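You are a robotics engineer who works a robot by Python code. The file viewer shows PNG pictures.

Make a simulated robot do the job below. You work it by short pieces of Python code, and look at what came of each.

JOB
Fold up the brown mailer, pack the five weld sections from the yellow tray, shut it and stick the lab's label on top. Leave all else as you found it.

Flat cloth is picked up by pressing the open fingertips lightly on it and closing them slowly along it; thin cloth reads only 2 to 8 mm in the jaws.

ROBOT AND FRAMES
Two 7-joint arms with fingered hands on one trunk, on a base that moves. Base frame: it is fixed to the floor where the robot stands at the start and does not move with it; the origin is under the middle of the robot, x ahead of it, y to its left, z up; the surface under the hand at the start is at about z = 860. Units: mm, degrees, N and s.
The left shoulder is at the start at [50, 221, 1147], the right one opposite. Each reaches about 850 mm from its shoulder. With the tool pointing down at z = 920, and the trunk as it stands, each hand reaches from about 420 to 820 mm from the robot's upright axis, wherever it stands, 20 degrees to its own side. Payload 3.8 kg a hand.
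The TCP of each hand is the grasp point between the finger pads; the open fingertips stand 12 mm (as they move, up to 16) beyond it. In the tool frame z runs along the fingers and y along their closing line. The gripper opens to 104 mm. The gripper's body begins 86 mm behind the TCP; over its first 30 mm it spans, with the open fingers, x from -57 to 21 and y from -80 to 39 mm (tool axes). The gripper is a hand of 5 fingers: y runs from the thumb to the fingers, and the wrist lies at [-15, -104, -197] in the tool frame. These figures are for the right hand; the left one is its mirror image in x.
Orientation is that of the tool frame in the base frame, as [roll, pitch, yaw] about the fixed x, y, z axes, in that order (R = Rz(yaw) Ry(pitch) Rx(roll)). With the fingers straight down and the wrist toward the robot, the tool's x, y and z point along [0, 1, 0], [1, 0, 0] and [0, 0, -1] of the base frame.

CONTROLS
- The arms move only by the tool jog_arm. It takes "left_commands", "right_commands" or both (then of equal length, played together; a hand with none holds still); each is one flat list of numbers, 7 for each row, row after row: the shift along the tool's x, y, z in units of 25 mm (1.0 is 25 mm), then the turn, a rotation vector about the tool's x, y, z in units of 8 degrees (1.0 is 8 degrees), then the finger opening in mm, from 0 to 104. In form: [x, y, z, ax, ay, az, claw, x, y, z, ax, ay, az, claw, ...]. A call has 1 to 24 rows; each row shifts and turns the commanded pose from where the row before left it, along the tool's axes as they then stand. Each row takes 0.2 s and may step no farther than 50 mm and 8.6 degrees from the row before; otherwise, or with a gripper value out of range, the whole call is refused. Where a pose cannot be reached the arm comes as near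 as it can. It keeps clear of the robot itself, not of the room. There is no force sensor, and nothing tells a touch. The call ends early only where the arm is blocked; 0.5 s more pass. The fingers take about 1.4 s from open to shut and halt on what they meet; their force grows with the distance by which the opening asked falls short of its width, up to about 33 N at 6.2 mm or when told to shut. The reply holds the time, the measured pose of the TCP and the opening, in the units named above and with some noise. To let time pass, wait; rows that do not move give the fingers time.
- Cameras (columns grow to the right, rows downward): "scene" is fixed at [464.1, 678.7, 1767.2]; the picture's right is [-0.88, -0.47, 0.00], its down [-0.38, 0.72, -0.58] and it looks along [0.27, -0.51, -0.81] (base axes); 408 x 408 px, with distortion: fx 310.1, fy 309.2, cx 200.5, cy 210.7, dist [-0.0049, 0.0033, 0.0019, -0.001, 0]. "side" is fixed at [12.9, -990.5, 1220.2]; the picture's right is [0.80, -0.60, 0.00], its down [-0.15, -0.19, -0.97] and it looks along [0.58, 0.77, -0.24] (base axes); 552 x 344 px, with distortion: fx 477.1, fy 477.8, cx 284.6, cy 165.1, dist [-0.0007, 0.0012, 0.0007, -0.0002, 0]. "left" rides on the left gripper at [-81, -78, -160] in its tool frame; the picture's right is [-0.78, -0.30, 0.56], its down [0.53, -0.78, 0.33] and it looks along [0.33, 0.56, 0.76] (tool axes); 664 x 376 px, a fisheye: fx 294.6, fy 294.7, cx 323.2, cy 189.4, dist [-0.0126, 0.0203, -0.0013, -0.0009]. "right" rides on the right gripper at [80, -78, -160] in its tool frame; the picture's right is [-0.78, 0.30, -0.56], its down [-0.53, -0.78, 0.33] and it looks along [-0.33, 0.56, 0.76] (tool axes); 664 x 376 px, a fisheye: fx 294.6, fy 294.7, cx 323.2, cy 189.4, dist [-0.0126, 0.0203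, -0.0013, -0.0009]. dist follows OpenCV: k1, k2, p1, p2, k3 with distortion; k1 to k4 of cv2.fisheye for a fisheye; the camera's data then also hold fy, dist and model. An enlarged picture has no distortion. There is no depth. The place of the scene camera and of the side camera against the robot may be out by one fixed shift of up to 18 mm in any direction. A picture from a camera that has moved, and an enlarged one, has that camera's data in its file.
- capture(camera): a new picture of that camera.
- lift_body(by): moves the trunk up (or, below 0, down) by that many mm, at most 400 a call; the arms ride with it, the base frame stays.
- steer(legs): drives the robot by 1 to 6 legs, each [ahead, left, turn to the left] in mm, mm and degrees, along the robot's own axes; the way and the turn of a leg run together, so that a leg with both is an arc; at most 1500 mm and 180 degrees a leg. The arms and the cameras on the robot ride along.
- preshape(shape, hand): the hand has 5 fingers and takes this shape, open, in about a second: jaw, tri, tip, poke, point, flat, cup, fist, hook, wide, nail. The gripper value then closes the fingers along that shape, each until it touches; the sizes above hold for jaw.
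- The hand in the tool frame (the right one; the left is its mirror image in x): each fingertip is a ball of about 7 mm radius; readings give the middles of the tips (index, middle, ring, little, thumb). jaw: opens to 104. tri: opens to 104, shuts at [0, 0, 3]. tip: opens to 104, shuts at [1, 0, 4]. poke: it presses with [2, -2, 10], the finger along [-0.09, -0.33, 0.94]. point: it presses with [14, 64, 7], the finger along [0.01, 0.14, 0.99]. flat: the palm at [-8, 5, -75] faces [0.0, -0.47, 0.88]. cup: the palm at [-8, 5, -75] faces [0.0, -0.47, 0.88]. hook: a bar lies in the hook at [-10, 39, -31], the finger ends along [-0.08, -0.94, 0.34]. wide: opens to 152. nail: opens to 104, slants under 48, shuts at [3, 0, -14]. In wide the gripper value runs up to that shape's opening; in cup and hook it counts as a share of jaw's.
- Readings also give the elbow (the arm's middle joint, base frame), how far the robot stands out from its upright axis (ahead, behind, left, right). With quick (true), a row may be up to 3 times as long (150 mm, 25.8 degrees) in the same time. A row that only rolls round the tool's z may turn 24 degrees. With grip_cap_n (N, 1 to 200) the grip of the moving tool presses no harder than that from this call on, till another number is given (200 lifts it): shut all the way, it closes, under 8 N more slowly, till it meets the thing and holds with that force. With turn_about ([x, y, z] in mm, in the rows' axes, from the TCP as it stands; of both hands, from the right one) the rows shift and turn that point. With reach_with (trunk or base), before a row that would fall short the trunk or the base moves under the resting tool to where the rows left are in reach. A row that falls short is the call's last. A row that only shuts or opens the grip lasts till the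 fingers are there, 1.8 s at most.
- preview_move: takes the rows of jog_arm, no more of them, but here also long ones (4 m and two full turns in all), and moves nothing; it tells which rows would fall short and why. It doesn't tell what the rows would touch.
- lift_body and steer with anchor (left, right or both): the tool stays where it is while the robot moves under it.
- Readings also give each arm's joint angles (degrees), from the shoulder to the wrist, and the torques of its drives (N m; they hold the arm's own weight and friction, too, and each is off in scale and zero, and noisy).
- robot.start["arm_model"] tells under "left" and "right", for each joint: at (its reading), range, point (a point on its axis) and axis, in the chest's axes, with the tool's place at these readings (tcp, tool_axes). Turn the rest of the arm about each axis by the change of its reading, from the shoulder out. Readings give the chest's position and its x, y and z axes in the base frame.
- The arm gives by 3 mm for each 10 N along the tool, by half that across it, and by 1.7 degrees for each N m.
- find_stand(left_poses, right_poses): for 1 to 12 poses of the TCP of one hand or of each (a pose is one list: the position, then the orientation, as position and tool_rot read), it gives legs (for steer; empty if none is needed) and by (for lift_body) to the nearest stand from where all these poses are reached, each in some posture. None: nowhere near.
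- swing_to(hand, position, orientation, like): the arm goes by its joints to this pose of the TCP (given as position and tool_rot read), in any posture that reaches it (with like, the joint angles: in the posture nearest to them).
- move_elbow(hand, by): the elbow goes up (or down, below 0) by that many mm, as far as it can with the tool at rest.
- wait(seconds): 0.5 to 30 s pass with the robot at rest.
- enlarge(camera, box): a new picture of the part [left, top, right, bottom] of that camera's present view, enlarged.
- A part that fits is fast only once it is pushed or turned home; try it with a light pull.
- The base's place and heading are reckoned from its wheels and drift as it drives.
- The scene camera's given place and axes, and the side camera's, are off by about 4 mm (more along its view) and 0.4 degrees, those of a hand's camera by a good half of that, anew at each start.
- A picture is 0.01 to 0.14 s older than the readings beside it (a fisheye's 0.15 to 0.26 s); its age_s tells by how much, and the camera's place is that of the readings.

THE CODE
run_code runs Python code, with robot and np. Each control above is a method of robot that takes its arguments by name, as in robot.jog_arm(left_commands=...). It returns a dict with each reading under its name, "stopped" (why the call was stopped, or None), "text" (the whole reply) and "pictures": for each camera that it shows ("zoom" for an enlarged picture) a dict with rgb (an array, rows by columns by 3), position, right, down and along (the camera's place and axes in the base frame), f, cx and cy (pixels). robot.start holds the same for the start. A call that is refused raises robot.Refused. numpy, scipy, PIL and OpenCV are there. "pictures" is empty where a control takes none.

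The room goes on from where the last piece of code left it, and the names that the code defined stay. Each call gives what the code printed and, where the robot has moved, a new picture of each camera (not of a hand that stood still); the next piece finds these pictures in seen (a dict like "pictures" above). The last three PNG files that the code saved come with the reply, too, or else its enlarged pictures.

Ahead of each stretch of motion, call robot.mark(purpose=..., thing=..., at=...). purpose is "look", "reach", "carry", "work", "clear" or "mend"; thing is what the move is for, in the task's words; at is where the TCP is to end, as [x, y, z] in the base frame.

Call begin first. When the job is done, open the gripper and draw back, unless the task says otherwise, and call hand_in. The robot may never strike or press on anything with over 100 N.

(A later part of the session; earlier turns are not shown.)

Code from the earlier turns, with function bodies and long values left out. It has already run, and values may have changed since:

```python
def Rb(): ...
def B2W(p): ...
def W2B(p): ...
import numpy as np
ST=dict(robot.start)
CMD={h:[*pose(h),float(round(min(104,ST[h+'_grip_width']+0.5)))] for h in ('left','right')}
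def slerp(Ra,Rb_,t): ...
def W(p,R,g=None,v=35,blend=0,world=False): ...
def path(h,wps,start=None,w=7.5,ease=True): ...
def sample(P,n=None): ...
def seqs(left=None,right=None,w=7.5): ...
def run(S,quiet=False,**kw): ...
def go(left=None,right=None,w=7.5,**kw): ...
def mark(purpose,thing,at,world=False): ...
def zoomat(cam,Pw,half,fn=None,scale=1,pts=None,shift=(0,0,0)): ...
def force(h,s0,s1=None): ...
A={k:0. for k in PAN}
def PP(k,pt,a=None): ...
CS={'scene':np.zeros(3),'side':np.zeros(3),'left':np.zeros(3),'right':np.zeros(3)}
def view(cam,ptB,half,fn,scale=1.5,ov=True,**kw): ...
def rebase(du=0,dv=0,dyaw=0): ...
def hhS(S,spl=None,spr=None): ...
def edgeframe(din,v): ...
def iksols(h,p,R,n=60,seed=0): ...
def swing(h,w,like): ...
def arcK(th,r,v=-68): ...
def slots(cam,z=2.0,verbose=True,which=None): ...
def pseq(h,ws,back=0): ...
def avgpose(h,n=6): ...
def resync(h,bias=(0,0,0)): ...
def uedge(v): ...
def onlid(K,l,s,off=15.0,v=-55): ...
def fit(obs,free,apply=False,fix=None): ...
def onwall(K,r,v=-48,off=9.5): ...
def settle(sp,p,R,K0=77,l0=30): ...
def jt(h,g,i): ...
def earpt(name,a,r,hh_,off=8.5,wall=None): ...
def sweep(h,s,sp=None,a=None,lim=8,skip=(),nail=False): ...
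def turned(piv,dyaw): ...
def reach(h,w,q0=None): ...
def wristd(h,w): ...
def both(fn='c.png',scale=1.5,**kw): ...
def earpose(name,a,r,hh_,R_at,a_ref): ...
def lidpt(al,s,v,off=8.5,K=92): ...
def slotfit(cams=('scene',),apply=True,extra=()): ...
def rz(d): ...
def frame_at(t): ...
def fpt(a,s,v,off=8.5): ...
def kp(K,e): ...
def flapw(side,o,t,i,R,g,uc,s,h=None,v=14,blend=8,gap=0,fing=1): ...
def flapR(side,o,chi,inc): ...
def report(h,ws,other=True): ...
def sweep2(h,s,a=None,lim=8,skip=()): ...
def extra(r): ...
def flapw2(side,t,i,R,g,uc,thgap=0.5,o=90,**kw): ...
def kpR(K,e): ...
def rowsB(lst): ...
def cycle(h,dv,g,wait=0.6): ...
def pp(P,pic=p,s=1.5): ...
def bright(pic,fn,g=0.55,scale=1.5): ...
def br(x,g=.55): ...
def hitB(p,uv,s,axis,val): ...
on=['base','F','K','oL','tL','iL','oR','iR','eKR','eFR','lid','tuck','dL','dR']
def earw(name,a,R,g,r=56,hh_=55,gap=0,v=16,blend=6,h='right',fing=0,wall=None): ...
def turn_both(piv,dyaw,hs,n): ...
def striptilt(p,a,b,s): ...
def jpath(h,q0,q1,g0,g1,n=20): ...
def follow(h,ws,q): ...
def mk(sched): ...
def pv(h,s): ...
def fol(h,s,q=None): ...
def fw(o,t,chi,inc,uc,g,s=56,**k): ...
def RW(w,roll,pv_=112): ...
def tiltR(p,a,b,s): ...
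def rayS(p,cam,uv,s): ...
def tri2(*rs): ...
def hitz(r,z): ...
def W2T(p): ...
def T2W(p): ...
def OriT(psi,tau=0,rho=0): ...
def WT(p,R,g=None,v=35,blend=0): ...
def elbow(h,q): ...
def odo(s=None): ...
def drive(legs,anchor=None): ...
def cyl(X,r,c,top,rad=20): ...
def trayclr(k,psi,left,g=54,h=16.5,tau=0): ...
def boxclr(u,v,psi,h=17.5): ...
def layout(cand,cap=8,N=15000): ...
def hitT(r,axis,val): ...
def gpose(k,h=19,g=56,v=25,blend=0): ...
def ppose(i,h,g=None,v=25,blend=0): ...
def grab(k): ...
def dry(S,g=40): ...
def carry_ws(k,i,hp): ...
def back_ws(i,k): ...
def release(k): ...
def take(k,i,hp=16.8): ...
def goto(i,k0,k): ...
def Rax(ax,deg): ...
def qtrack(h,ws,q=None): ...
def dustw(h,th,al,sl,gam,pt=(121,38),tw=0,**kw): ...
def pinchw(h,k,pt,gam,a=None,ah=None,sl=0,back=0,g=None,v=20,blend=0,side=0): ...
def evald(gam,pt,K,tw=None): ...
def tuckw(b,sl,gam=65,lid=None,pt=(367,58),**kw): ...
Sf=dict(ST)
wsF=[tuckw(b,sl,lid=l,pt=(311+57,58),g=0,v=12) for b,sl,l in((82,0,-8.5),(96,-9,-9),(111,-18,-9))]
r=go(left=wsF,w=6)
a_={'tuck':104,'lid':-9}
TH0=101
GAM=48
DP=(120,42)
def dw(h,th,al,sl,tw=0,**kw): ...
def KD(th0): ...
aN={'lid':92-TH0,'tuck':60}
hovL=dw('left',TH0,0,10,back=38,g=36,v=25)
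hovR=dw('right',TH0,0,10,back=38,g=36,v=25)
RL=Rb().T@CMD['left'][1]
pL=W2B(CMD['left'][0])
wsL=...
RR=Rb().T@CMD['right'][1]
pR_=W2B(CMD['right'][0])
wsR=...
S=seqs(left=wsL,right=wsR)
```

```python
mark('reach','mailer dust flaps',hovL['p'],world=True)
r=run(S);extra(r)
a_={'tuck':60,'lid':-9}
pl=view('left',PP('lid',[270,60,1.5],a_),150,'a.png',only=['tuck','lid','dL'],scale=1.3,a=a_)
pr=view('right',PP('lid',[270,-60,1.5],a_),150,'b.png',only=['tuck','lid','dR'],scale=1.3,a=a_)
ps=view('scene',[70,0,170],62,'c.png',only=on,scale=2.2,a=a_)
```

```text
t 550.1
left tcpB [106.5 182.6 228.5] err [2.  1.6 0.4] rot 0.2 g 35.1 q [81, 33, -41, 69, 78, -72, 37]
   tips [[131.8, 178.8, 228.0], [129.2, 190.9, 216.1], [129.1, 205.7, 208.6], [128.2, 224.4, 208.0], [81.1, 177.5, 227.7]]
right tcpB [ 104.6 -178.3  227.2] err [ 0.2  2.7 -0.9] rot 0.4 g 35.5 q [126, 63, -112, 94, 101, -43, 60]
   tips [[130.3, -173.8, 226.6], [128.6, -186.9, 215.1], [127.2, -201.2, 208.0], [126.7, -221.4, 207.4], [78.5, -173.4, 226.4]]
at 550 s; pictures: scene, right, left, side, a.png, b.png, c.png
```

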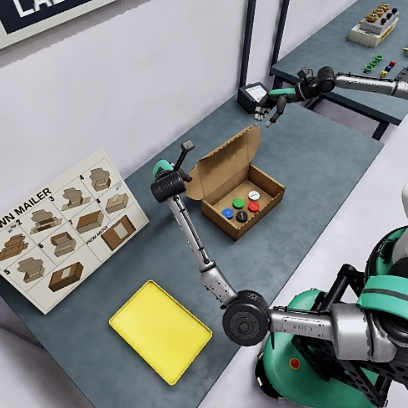

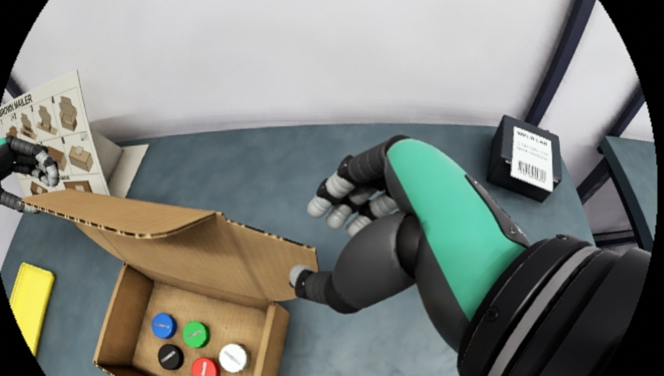

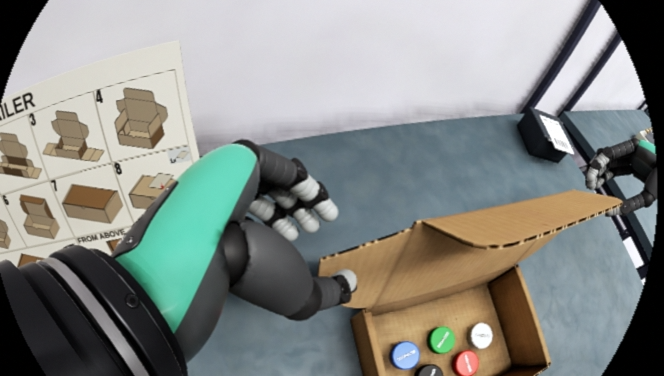

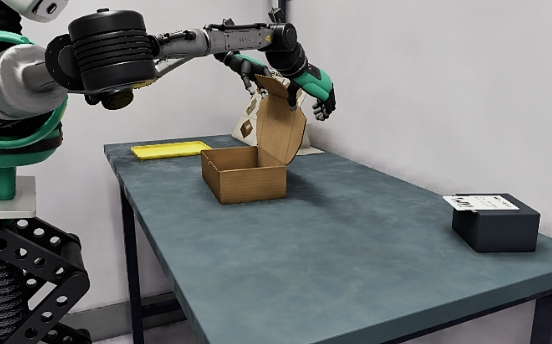

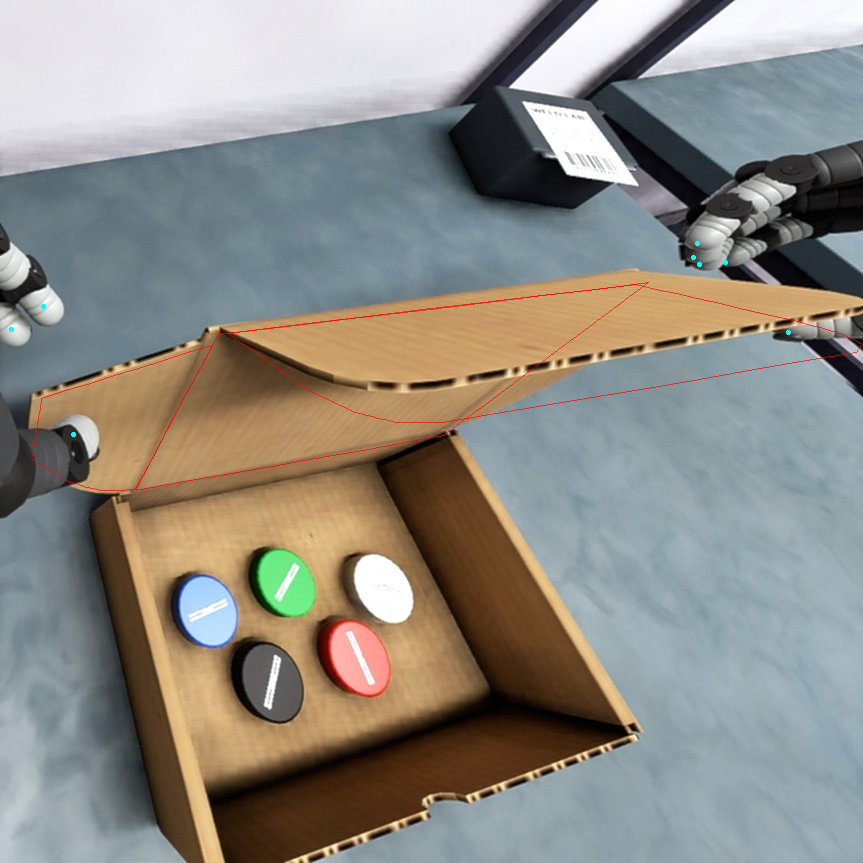

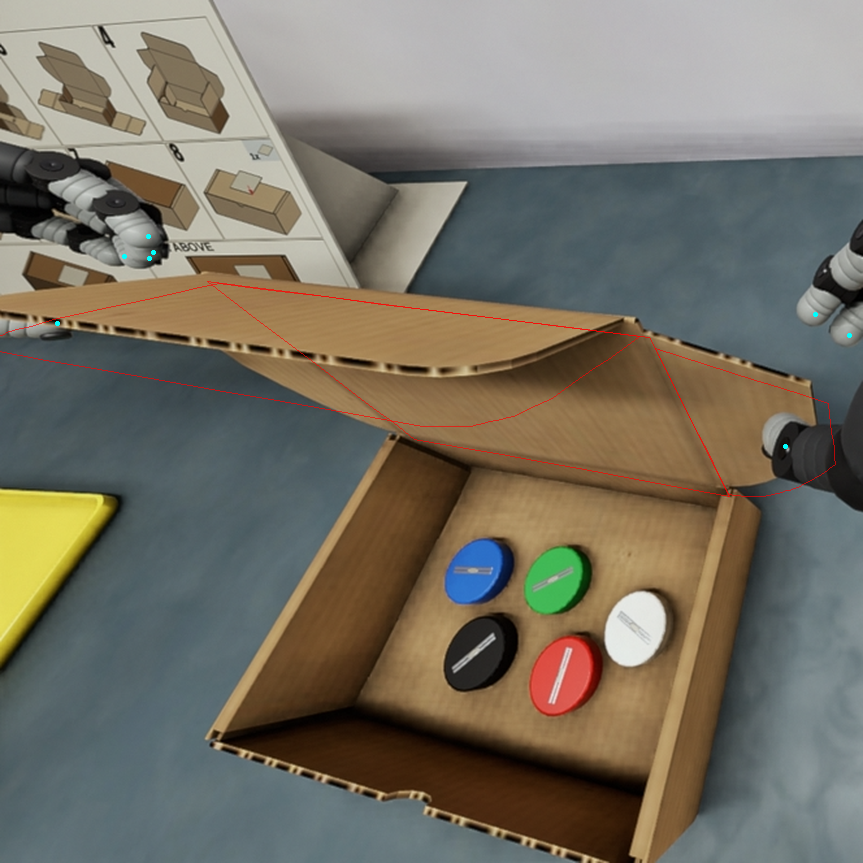

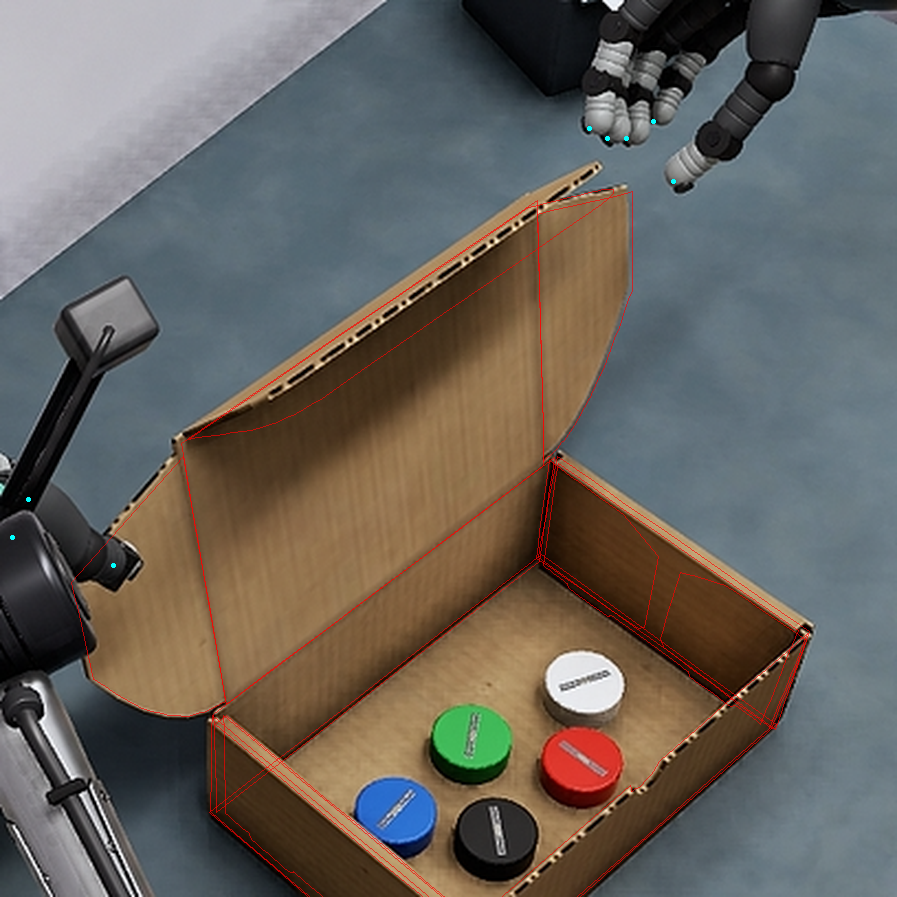

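```python
A['lid']=-9;A['tuck']=52
oL_=[(pl,'left',(33,394),1.3,'dL',(280.5,181,1.5)),(pl,'left',(208,329),1.3,'lid',(311,112.5,1.5)),(pl,'left',(116,497),1.3,'oL',(80.5,201.2,0)),(pl,'left',(641,732),1.3,'oR',(-80.5,-201.2,0)),(pl,'left',(372,386),1.3,'tuck',(382.5,85,1.5))]
oR_=[(pr,'right',(810,383),1.3,'dR',(280.5,-181,1.5)),(pr,'right',(637,319),1.3,'lid',(311,-112.5,1.5)),(pr,'right',(738,492),1.3,'oR',(80.5,-201.2,0)),(pr,'right',(206,739),1.3,'oL',(-80.5,201.2,0)),(pr,'right',(440,372),1.3,'tuck',(382.5,-85,1.5))]
oS_=[(ps,'scene',(627,186),2.2,'dR',(280.5,-181,1.5)),(ps,'scene',(176,438),2.2,'lid',(311,112.5,1.5)),(ps,'scene',(813,629),2.2,'oR',(-80.5,-201.2,0)),(ps,'scene',(207,719),2.2,'oL',(80.5,201.2,0)),(ps,'scene',(272,395),2.2,'tuck',(382.5,85,1.5)),(ps,'scene',(560,451),2.2,'oR',(80.5,-201.2,0))]
for o in(oL_,oR_,oL_+oR_): fit(o,['du','dv','dz','dyaw','lid','tuck'])
fit(oS_,['du','dv','dyaw','lid','tuck'])
fit(oL_+oR_,['du','dv','dz','dyaw','lid','tuck','dL','dR'])
```

```text
{'du': -4.3, 'dv': -4.9, 'dz': -12.9, 'dyaw': 1.1, 'lid': -16.8, 'tuck': 67.0} res px [6, -5, -14, -8, 3, 12, -12, 2, 12, 2]
{'du': 0.4, 'dv': 10.8, 'dz': -7.9, 'dyaw': 0.7, 'lid': -12.9, 'tuck': 59.6} res px [-2, -2, 7, -2, -3, 4, 5, 1, -5, 1]
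{'du': -0.6, 'dv': 6.0, 'dz': -3.8, 'dyaw': 0.6, 'lid': -12.8, 'tuck': 60.2} res px [-13, -4, -21, -7, -12, 4, -14, 4, 22, -1, 8, -2, 13, -3, 2, 6, 2, 7, -3, 4]
{'du': -0.5, 'dv': 2.8, 'dyaw': -0.4, 'lid': -12.3, 'tuck': 60.5} res px [-8, 5, -15, -2, -2, 5, -4, 2, 25, -13, 0, 6]
{'du': 0.0, 'dv': 6.1, 'dz': -2.7, 'dyaw': 0.5, 'lid': -13.1, 'tuck': 62.0, 'dL': 5.2, 'dR': 2.8} res px [-9, 3, -21, -11, -12, 2, -13, 4, 21, -1, 6, 2, 13, -7, 2, 5, 1, 5, -2, 4]
at 550 s; pictures: none, as the robot has not moved
```

```python
for o in(oL_[:4],oR_[:4],oL_[:4]+oR_[:4]): fit(o,['du','dv','dz','dyaw','lid'])
fit([o for o in oS_ if o[4]!='tuck'],['du','dv','dyaw','lid'])
o=fit(oL_[:4]+oR_[:4],['du','dv','dyaw','lid'])
def edgeang(p,cam,uv,s,k,x,a=None,axis=1):
    "angle of panel k such that its edge line (x = const) passes through the pixel"
    ry=rayS(p,cam,uv,s);best=None
    for b in np.arange(-10,170,.25):
        aa={**(a or {}),k:b};P0=B2W(PP(k,[x,-50,1.5],aa));P1=B2W(PP(k,[x,50,1.5],aa));n=np.cross(P1-P0,ry[1]);d=abs((P0-ry[0])@n)/np.linalg.norm(n)
        if d<.35: best=(best or [])+[b]
    return best
print(edgeang(ps,'scene',(430,283),2.2,'tuck',382.5,{'lid':o['lid']}),edgeang(pl,'left',(560,361),1.3,'tuck',382.5,{'lid':o['lid']}),edgeang(pr,'right',(280,353),1.3,'tuck',382.5,{'lid':o['lid']}))
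```

```text
{'du': 0.2, 'dv': 1.1, 'dz': 0.6, 'dyaw': 0.8, 'lid': -10.3} res px [2, 1, 0, -1, -3, 1, 0, 0]
{'du': 2.3, 'dv': 8.3, 'dz': -2.0, 'dyaw': 0.7, 'lid': -10.2} res px [0, 0, 1, 1, -1, -1, 0, 0]
{'du': 2.3, 'dv': 3.9, 'dz': 3.6, 'dyaw': 0.8, 'lid': -8.8} res px [-3, 0, -1, -1, -7, -4, -1, -2, 7, 2, 1, 2, 4, -1, -6, 4]
{'du': 0.6, 'dv': -0.7, 'dyaw': 0.1, 'lid': -9.9} res px [0, 3, -1, 0, 0, -2, 1, -1, 1, 1]
{'du': 1.4, 'dv': 4.0, 'dyaw': 0.8, 'lid': -9.7} res px [-5, 2, -6, 1, -8, -1, -7, -1, 9, 4, 6, 4, 5, 1, 0, 5]
[np.float64(51.75), np.float64(52.0)] [np.float64(52.5), np.float64(52.75)] [np.float64(51.0), np.float64(51.25), np.float64(51.5)]
at 550 s; pictures: none, as the robot has not moved
```

```python
rebase(0,1,0.7);A['lid']=-10.2;A['tuck']=52;TH0=102.2
for c in('scene','side'): CS[c]=CS[c]+Rb()@np.array([0.6,-1.7,0])
pin={h:dw(h,TH0,0,10,g=20,v=13,tuck=52) for h in('left','right')}
S=seqs(left=[pin['left']],right=[pin['right']]);print({h:sweep2(h,S[h],lim=7) for h in S})
mark('reach','mailer dust flaps',pin['left']['p'],world=True)
r=run(S,quiet=True);extra(r)
r=run({h:[(CMD[h][0],CMD[h][1],0.)]*2 for h in S},grip_cap_n=30);extra(r)
for h in S: print(ST[h+'_fingertips'])
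pl=view('left',PP('dL',[270,140,1.5]),100,'a.png',only=['lid','dL'],scale=1.1)
pr=view('right',PP('dR',[270,-140,1.5]),100,'b.png',only=['lid','dR'],scale=1.1)
ps=view('scene',[70,0,170],66,'c.png',only=on,scale=2.2)
```

```text
{'o': array([631.37331983,  15.398105  , 860.        ]), 'yaw': np.float64(-18.02422914291178)}
{'left': {'table': (99, 0)}, 'right': {'table': (99, 0)}}
t 554.2
left tcpB [109.  158.6 199.9] err [0.9 2.6 0.9] rot 0.2 g 0.0 q [78, 32, -44, 72, 76, -69, 40]
   tips [[114.8, 153.1, 199.4], [112.9, 166.9, 187.7], [108.9, 179.3, 182.0], [105.5, 198.3, 181.6], [103.3, 155.9, 199.9]]
right tcpB [ 110.1 -154.1  199. ] err [ 2.   1.9 -0. ] rot 0.2 g 0.1 q [124, 58, -114, 93, 101, -38, 63]
   tips [[117.6, -147.5, 199.3], [114.5, -161.2, 189.0], [110.9, -175.5, 180.3], [104.9, -194.4, 180.1], [104.9, -151.0, 198.0]]
[[-4.6, 5.2, 4.1], [13.6, 5.8, 3.8], [27.1, 3.7, -0.1], [42.0, 2.5, -12.4], [-1.2, -5.9, 1.7]]
[[6.2, 6.6, 4.2], [-11.2, 6.0, 2.9], [-28.0, 4.8, -0.1], [-43.0, 1.1, -12.5], [0.9, -5.4, 2.7]]
at 554 s; pictures: scene, right, left, side, a.png, b.png, c.png
```

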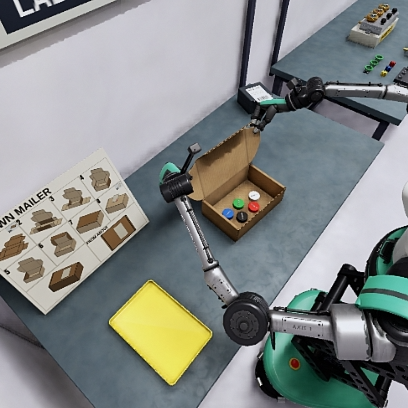

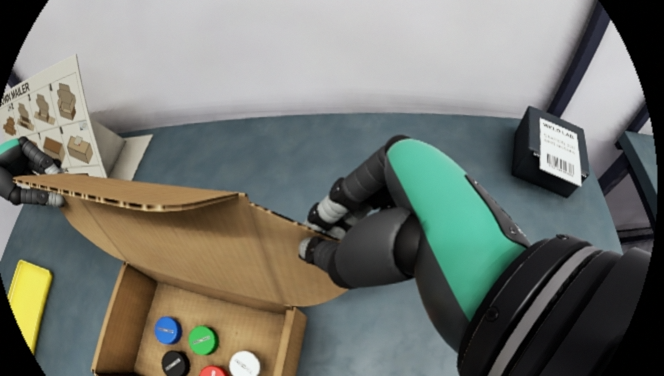

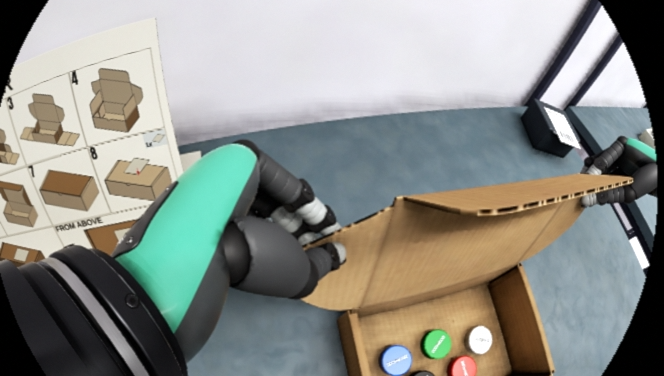

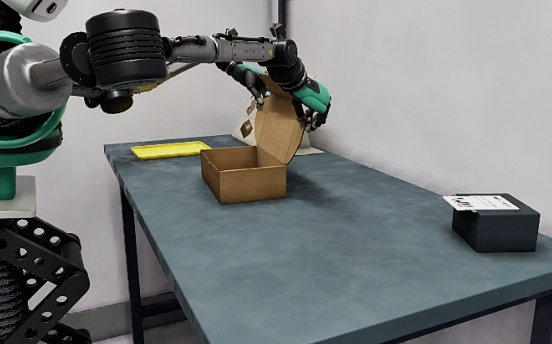

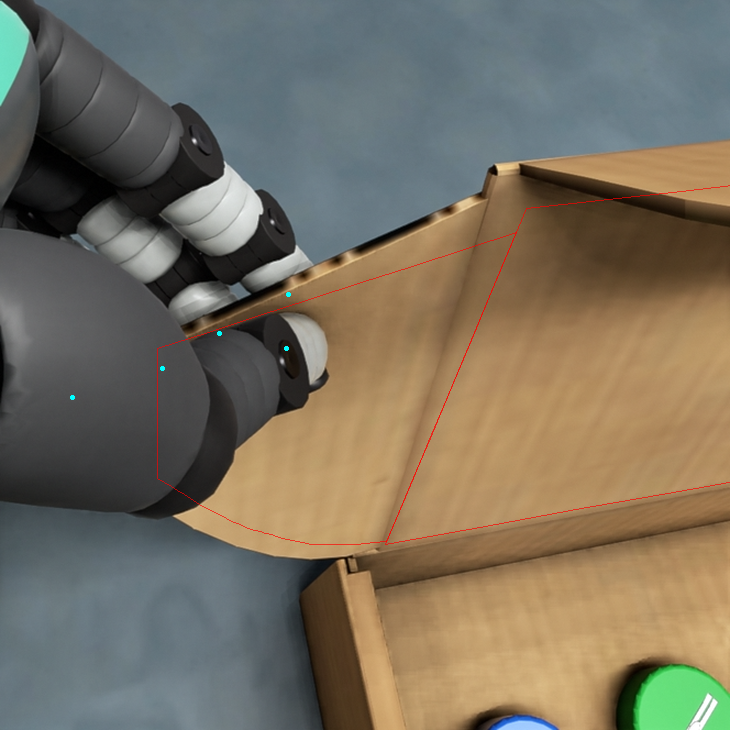

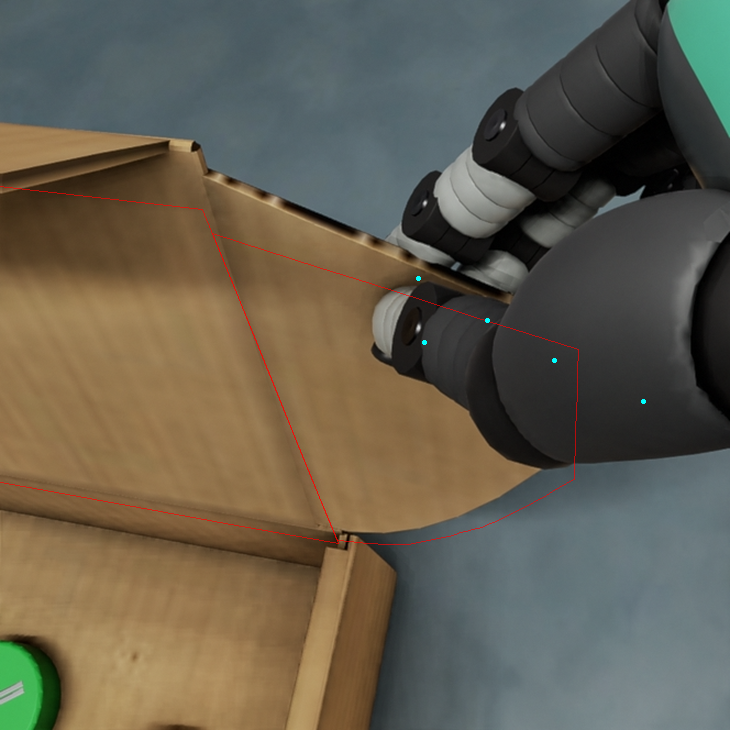

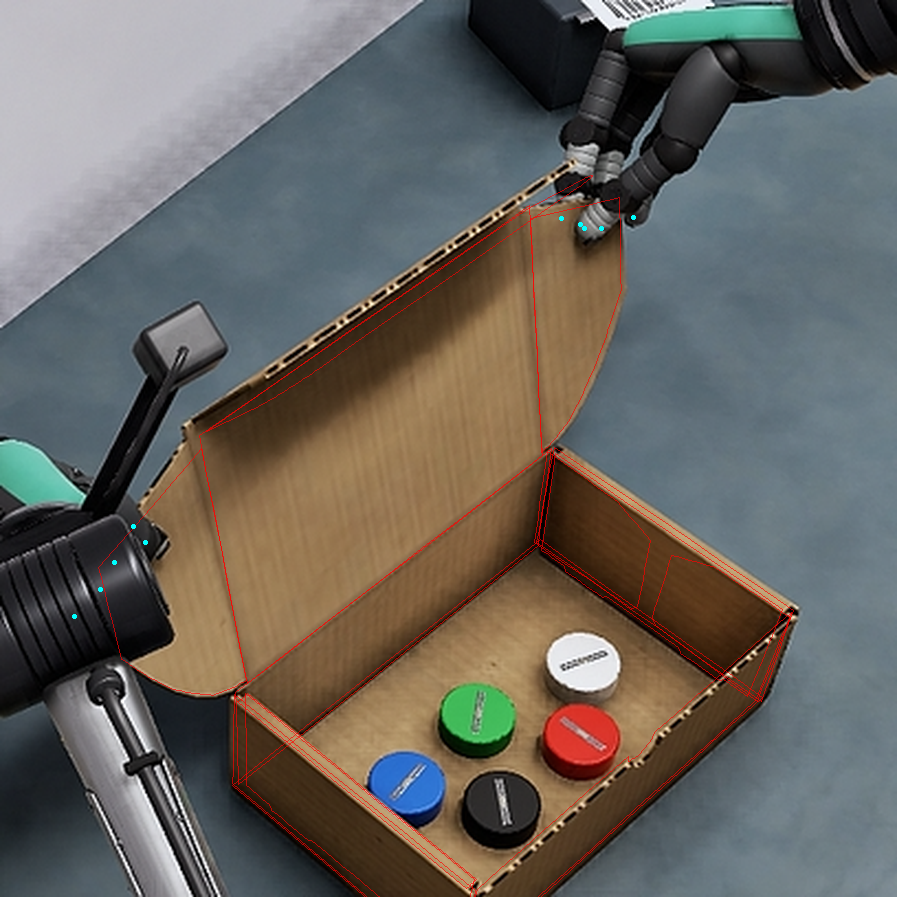

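```python
def both_d(K,dl=0,v=12,w=6.5,**kw):
    ws={h:[dustw(h,k[0],k[1],k[2],GAM,(DP[0]+dl,DP[1]),tw=k[3],g=0,v=v,tuck=52) for k in K] for h in('left','right')}
    S=seqs(left=ws['left'],right=ws['right'],w=w)
    for h in S:
        t=pv(h,S[h]);assert 'every row' in t,(h,t)
    print(len(S['left']),hhS(S));return S
def look3(a_,half=66):
    pl=view('left',PP('dL',[250,130,1.5],a_),135,'a.png',only=['lid','dL','oL','iL'],scale=1.1,a=a_)
    pr=view('right',PP('dR',[250,-130,1.5],a_),135,'b.png',only=['lid','dR','oR','iR'],scale=1.1,a=a_)
    ps=view('scene',[30,0,140],half,'c.png',only=on,scale=2.2,a=a_);return pl,pr,ps
S=both_d([(101.5,16,9,2),(99,34,3,0),(97,48,-4,-2),(95,62,-10,-4)],dl=-.5)
mark('work','mailer dust flaps',dw('left',86,96,-24,-8)['p'],world=True)
r=run(S);extra(r)
pl,pr,ps=look3({'lid':-3,'dL':62,'dR':62})
```

```text
9 (184.8, 'cam', 'cam', 8)
t 556.4
left tcpB [ 54.4 139.6 207.3] err [-0.9  5.7  3.3] rot 0.4 g 0.0 q [77, 36, -51, 103, 42, -91, 109]
   tips [[62.9, 139.0, 206.8], [49.5, 147.1, 195.8], [37.8, 152.5, 190.0], [22.1, 164.2, 190.8], [50.4, 133.5, 205.6]]
right tcpB [  57.5 -132.2  205.6] err [2.1 1.6 1.6] rot 0.7 g 0.1 q [134, 50, -118, 113, 68, -71, 143]
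   tips [[66.7, -131.2, 204.1], [55.0, -139.1, 196.1], [41.2, -147.2, 187.8], [23.7, -156.4, 188.9], [55.0, -125.6, 204.3]]
at 556 s; pictures: scene, right, left, side, a.png, b.png, c.png
```

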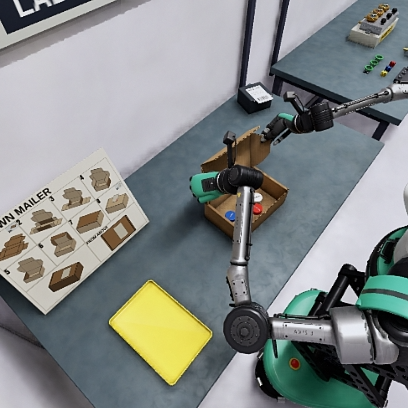

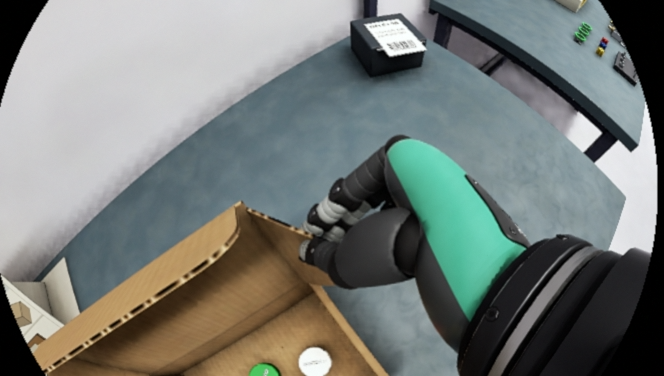

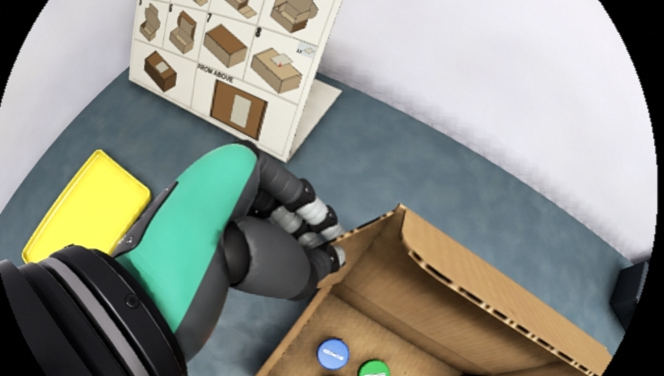

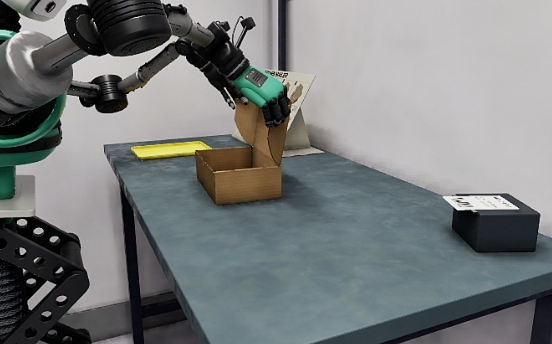

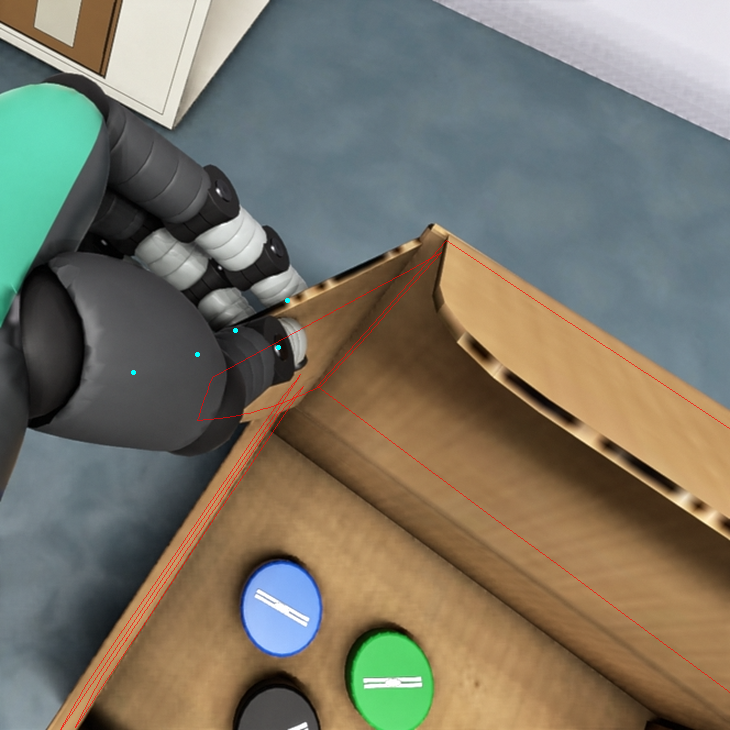

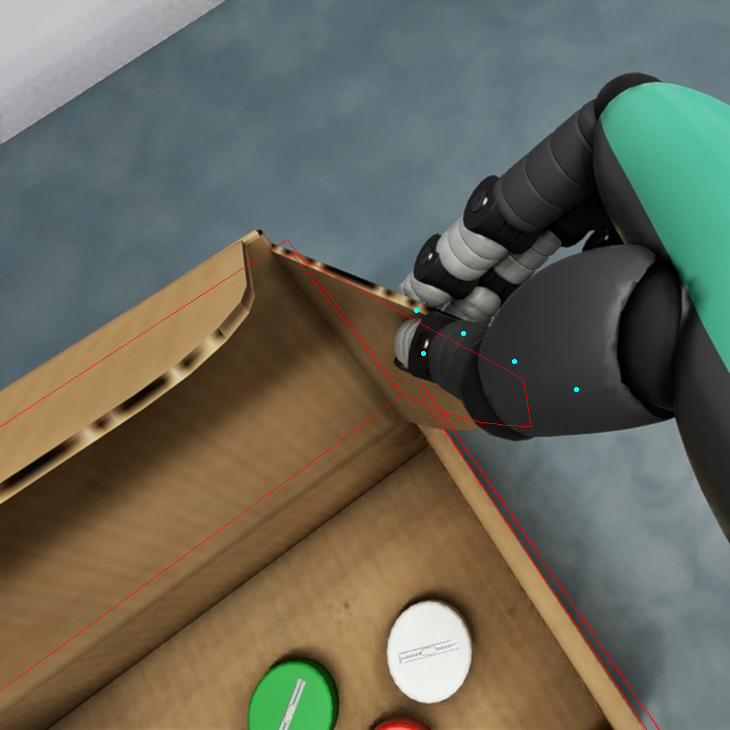

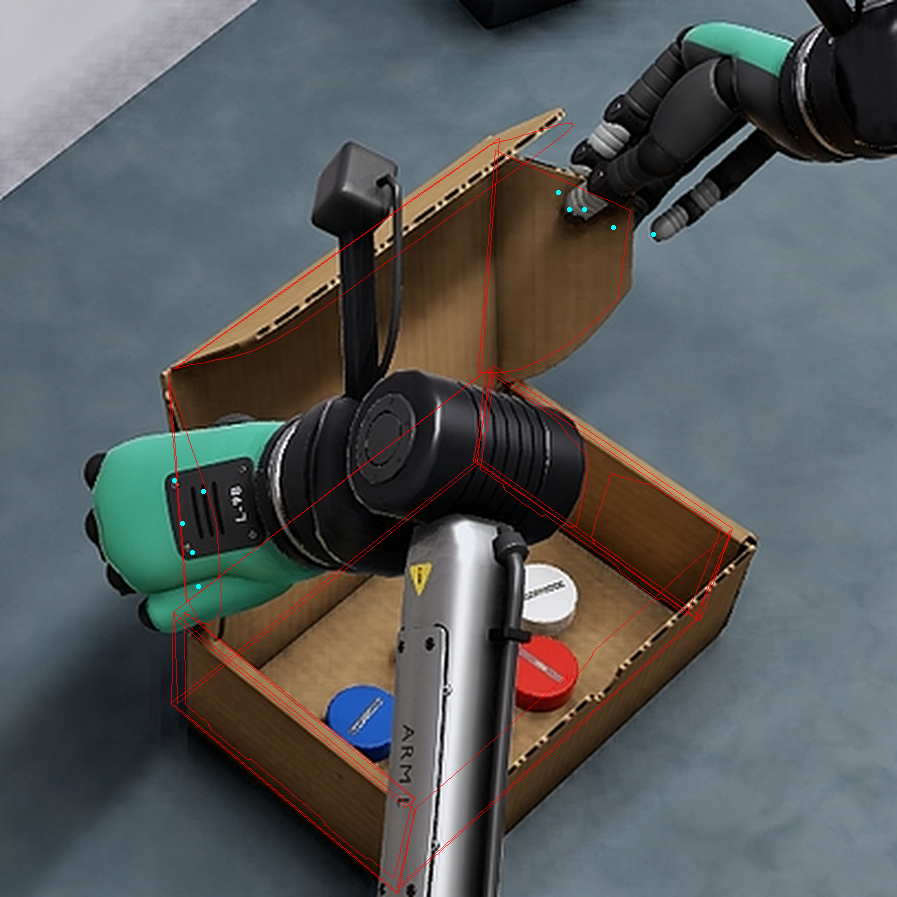

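```python
A.update(dL=62,dR=62,lid=-8)
pa=view('side',[0,-110,110],90,'a.png',only=on,scale=2)
ob=[(ps,'scene',(757,543),2.2,'oR',(-80.5,-201.2,0)),(ps,'scene',(187,716),2.2,'oL',(80.5,123.8,0)),(ps,'scene',(163,374),2.2,'lid',(311,112.5,1.5)),(ps,'scene',(494,138),2.2,'lid',(311,-112.5,1.5)),(ps,'scene',(632,285),2.2,'dR',(224.5,-181,1.5)),(ps,'scene',(720,633),2.2,'oR',(-80.5,-123.8,0))]
fit(ob,['du','dv','dyaw','lid','dR'])
obh=[(pl,'left',(434,226),1.1,'lid',(311,112.5,1.5)),(pr,'right',(260,233),1.1,'lid',(311,-112.5,1.5))]
```

```text
{'du': -12.8, 'dv': 0.4, 'dyaw': -0.3, 'lid': -8.4, 'dR': 53.7} res px [-1, -2, -3, 4, 0, -3, 1, 1, 0, 0, 3, -1]
at 556 s; pictures: a.png
```

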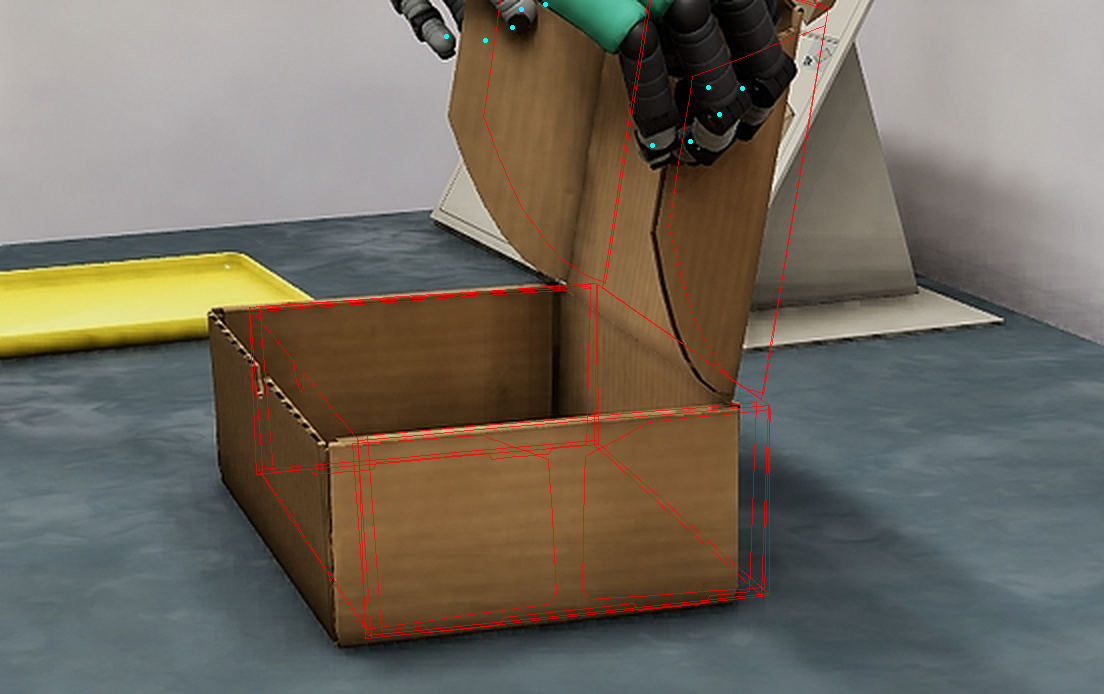

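```python
rebase(-12.8,0.3,-0.2);A.update(lid=-8.4,dL=57,dR=55)
S=both_d([(99,74,-16,-6),(94,89,-22,-8),(85,101,-26,-10)],dl=-1.5)
print({h:sweep2(h,S[h][-1:],a={'lid':7,'dL':101,'dR':101},lim=9) for h in S})
r=run(S,grip_cap_n=22);extra(r)
pl,pr,ps=look3({'lid':7,'dL':96,'dR':96})
```

```text
{'o': array([619.29429592,  19.64394782, 860.        ]), 'yaw': np.float64(-18.224229142911778)}
6 (100.9, 'wrist', 'wrist', 5)
{'left': {'dL:idx3': (-3.5, 0), 'dL:mid3': (-1.3, 0), 'dL:ring3': (3.7, 0), 'dL:th2': (1.8, 0), 'dL:th3': (-4.5, 0), 'table': (99, 0)}, 'right': {'dR:idx3': (-3.5, 0), 'dR:mid3': (-1.3, 0), 'dR:ring3': (3.7, 0), 'dR:th2': (1.8, 0), 'dR:th3': (-4.5, 0), 'table': (99, 0)}}
t 558.2
left tcpB [ 29.8 115.7 200.6] err [0.4 9.3 4.9] rot 1.6 g 0.0 q [73, 33, -54, 116, 30, -103, 144]
   tips [[35.5, 119.9, 197.6], [27.0, 120.0, 187.7], [11.3, 119.9, 180.3], [-6.4, 122.1, 176.8], [27.3, 106.0, 200.8]]
right tcpB [  29.3 -108.6  198.7] err [-0.1 -2.3  3. ] rot 1.5 g 0.1 q [101, 46, -84, 122, 48, -103, 172]
   tips [[39.2, -112.4, 199.2], [26.4, -113.1, 186.2], [12.5, -112.8, 176.8], [-8.0, -114.1, 174.6], [30.3, -100.1, 199.8]]
at 558 s; pictures: scene, right, left, side, a.png, b.png, c.png
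```

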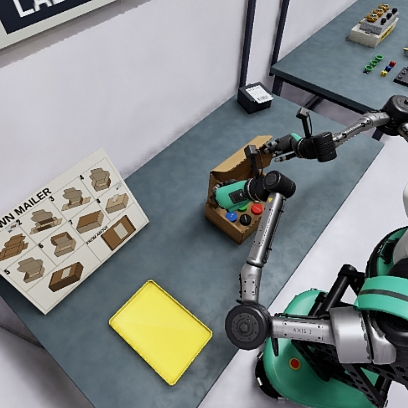

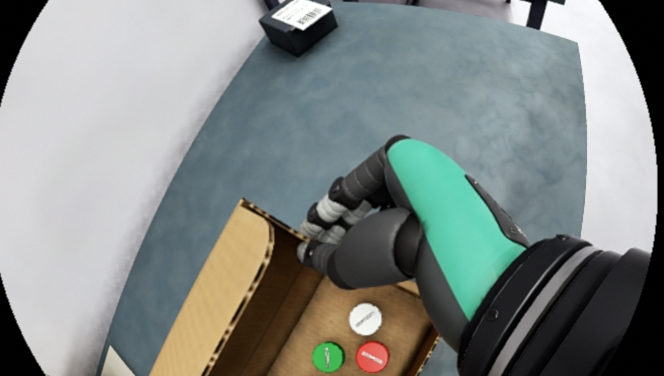

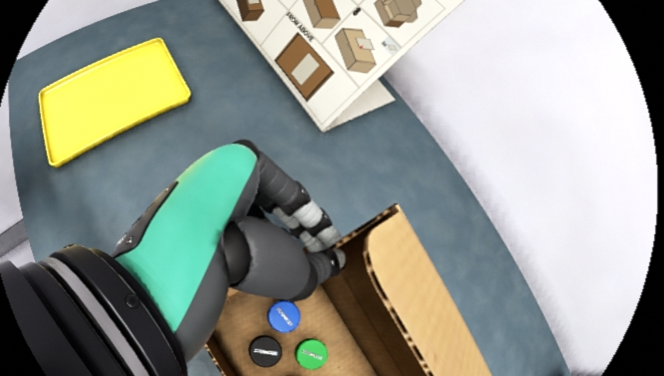

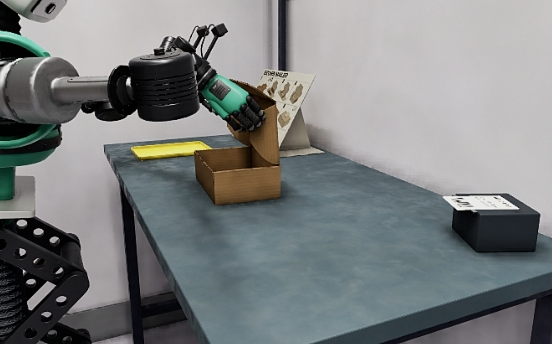

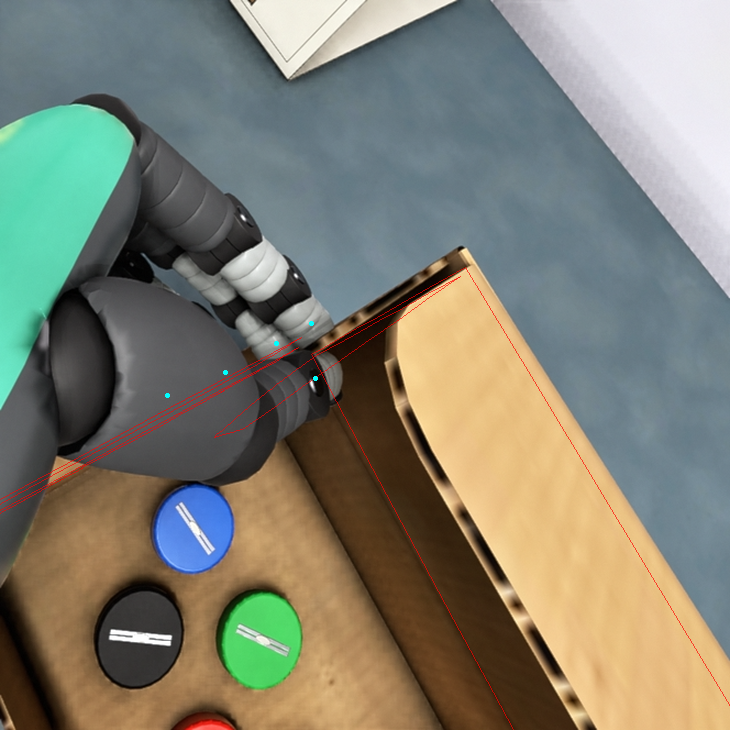

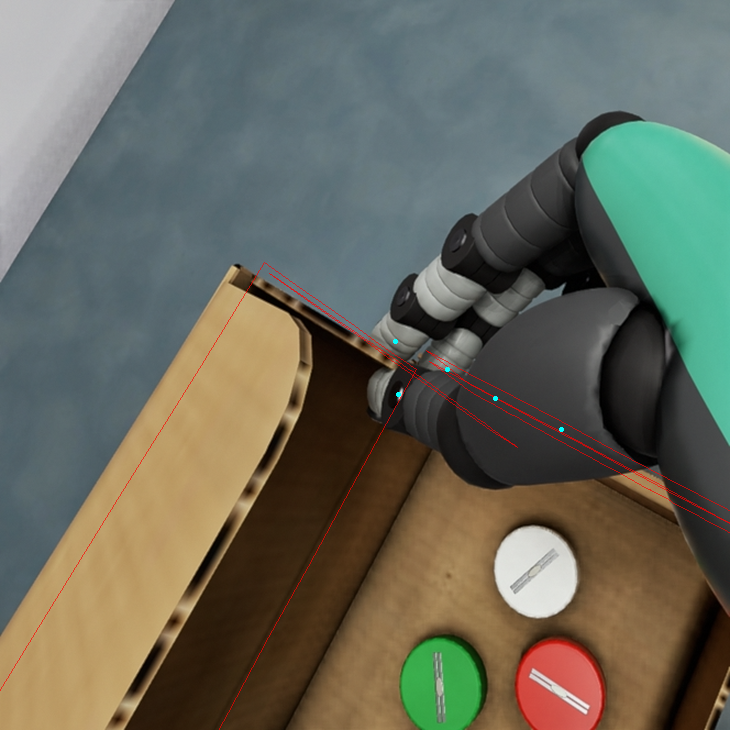

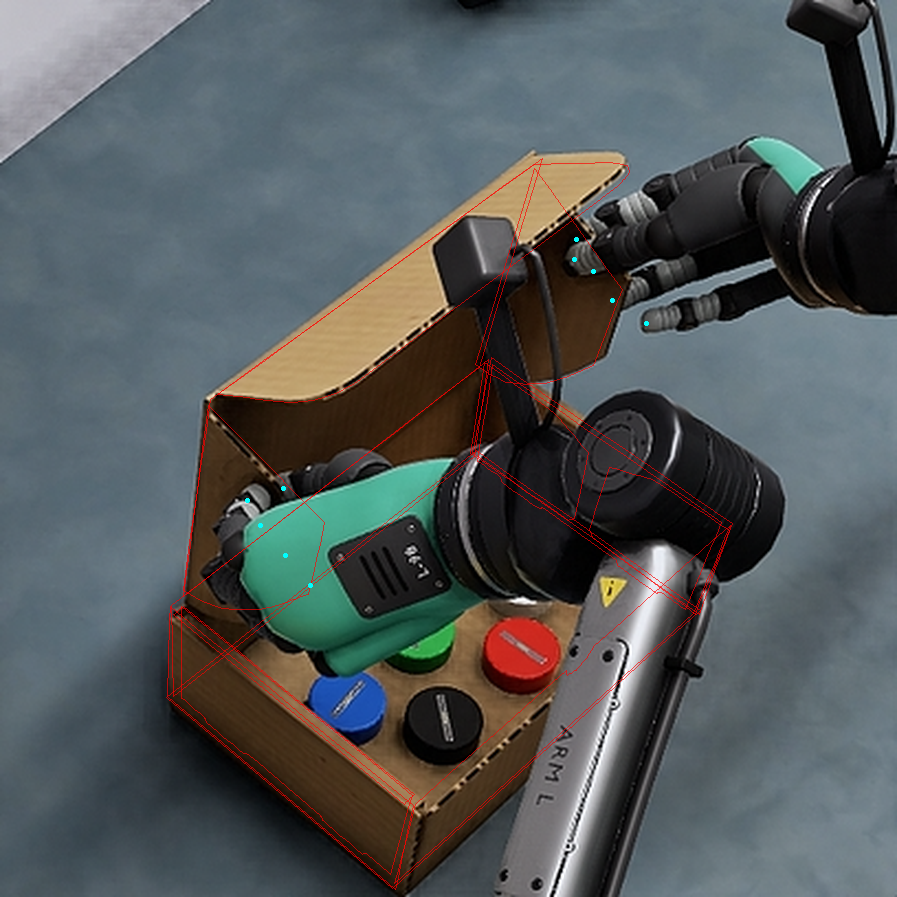

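```python
A.update(dL=95,dR=94,lid=5)
pa=view('side',[20,-110,120],75,'a.png',only=on,scale=2)
ob=[(ps,'scene',(171,617),2.2,'oL',(80.5,201.2,0)),(ps,'scene',(170,701),2.2,'oL',(80.5,123.8,0)),(ps,'scene',(207,401),2.2,'lid',(311,112.5,1.5)),(ps,'scene',(535,154),2.2,'lid',(311,-112.5,1.5)),(ps,'scene',(607,356),2.2,'dR',(224.5,-181,1.5)),(ps,'scene',(411,817),2.2,'oL',(-80.5,201.2,0))]
fit(ob,['du','dv','dyaw','lid','dR'])
pb=zoomat('scene',B2W([60,112,95])+CS['scene'],16);bright(pb,'b.png',g=.7,scale=1.6)
pc=zoomat('scene',B2W([55,-112,100])+CS['scene'],16);bright(pc,'c.png',g=.7,scale=1.6)
```

```text
{'du': -3.1, 'dv': 0.8, 'dyaw': 0.3, 'lid': 5.6, 'dR': 89.4} res px [-2, -1, -3, 4, -1, -3, 2, 2, 0, 0, 3, -2]
at 558 s; pictures: a.png, b.png, c.png
```

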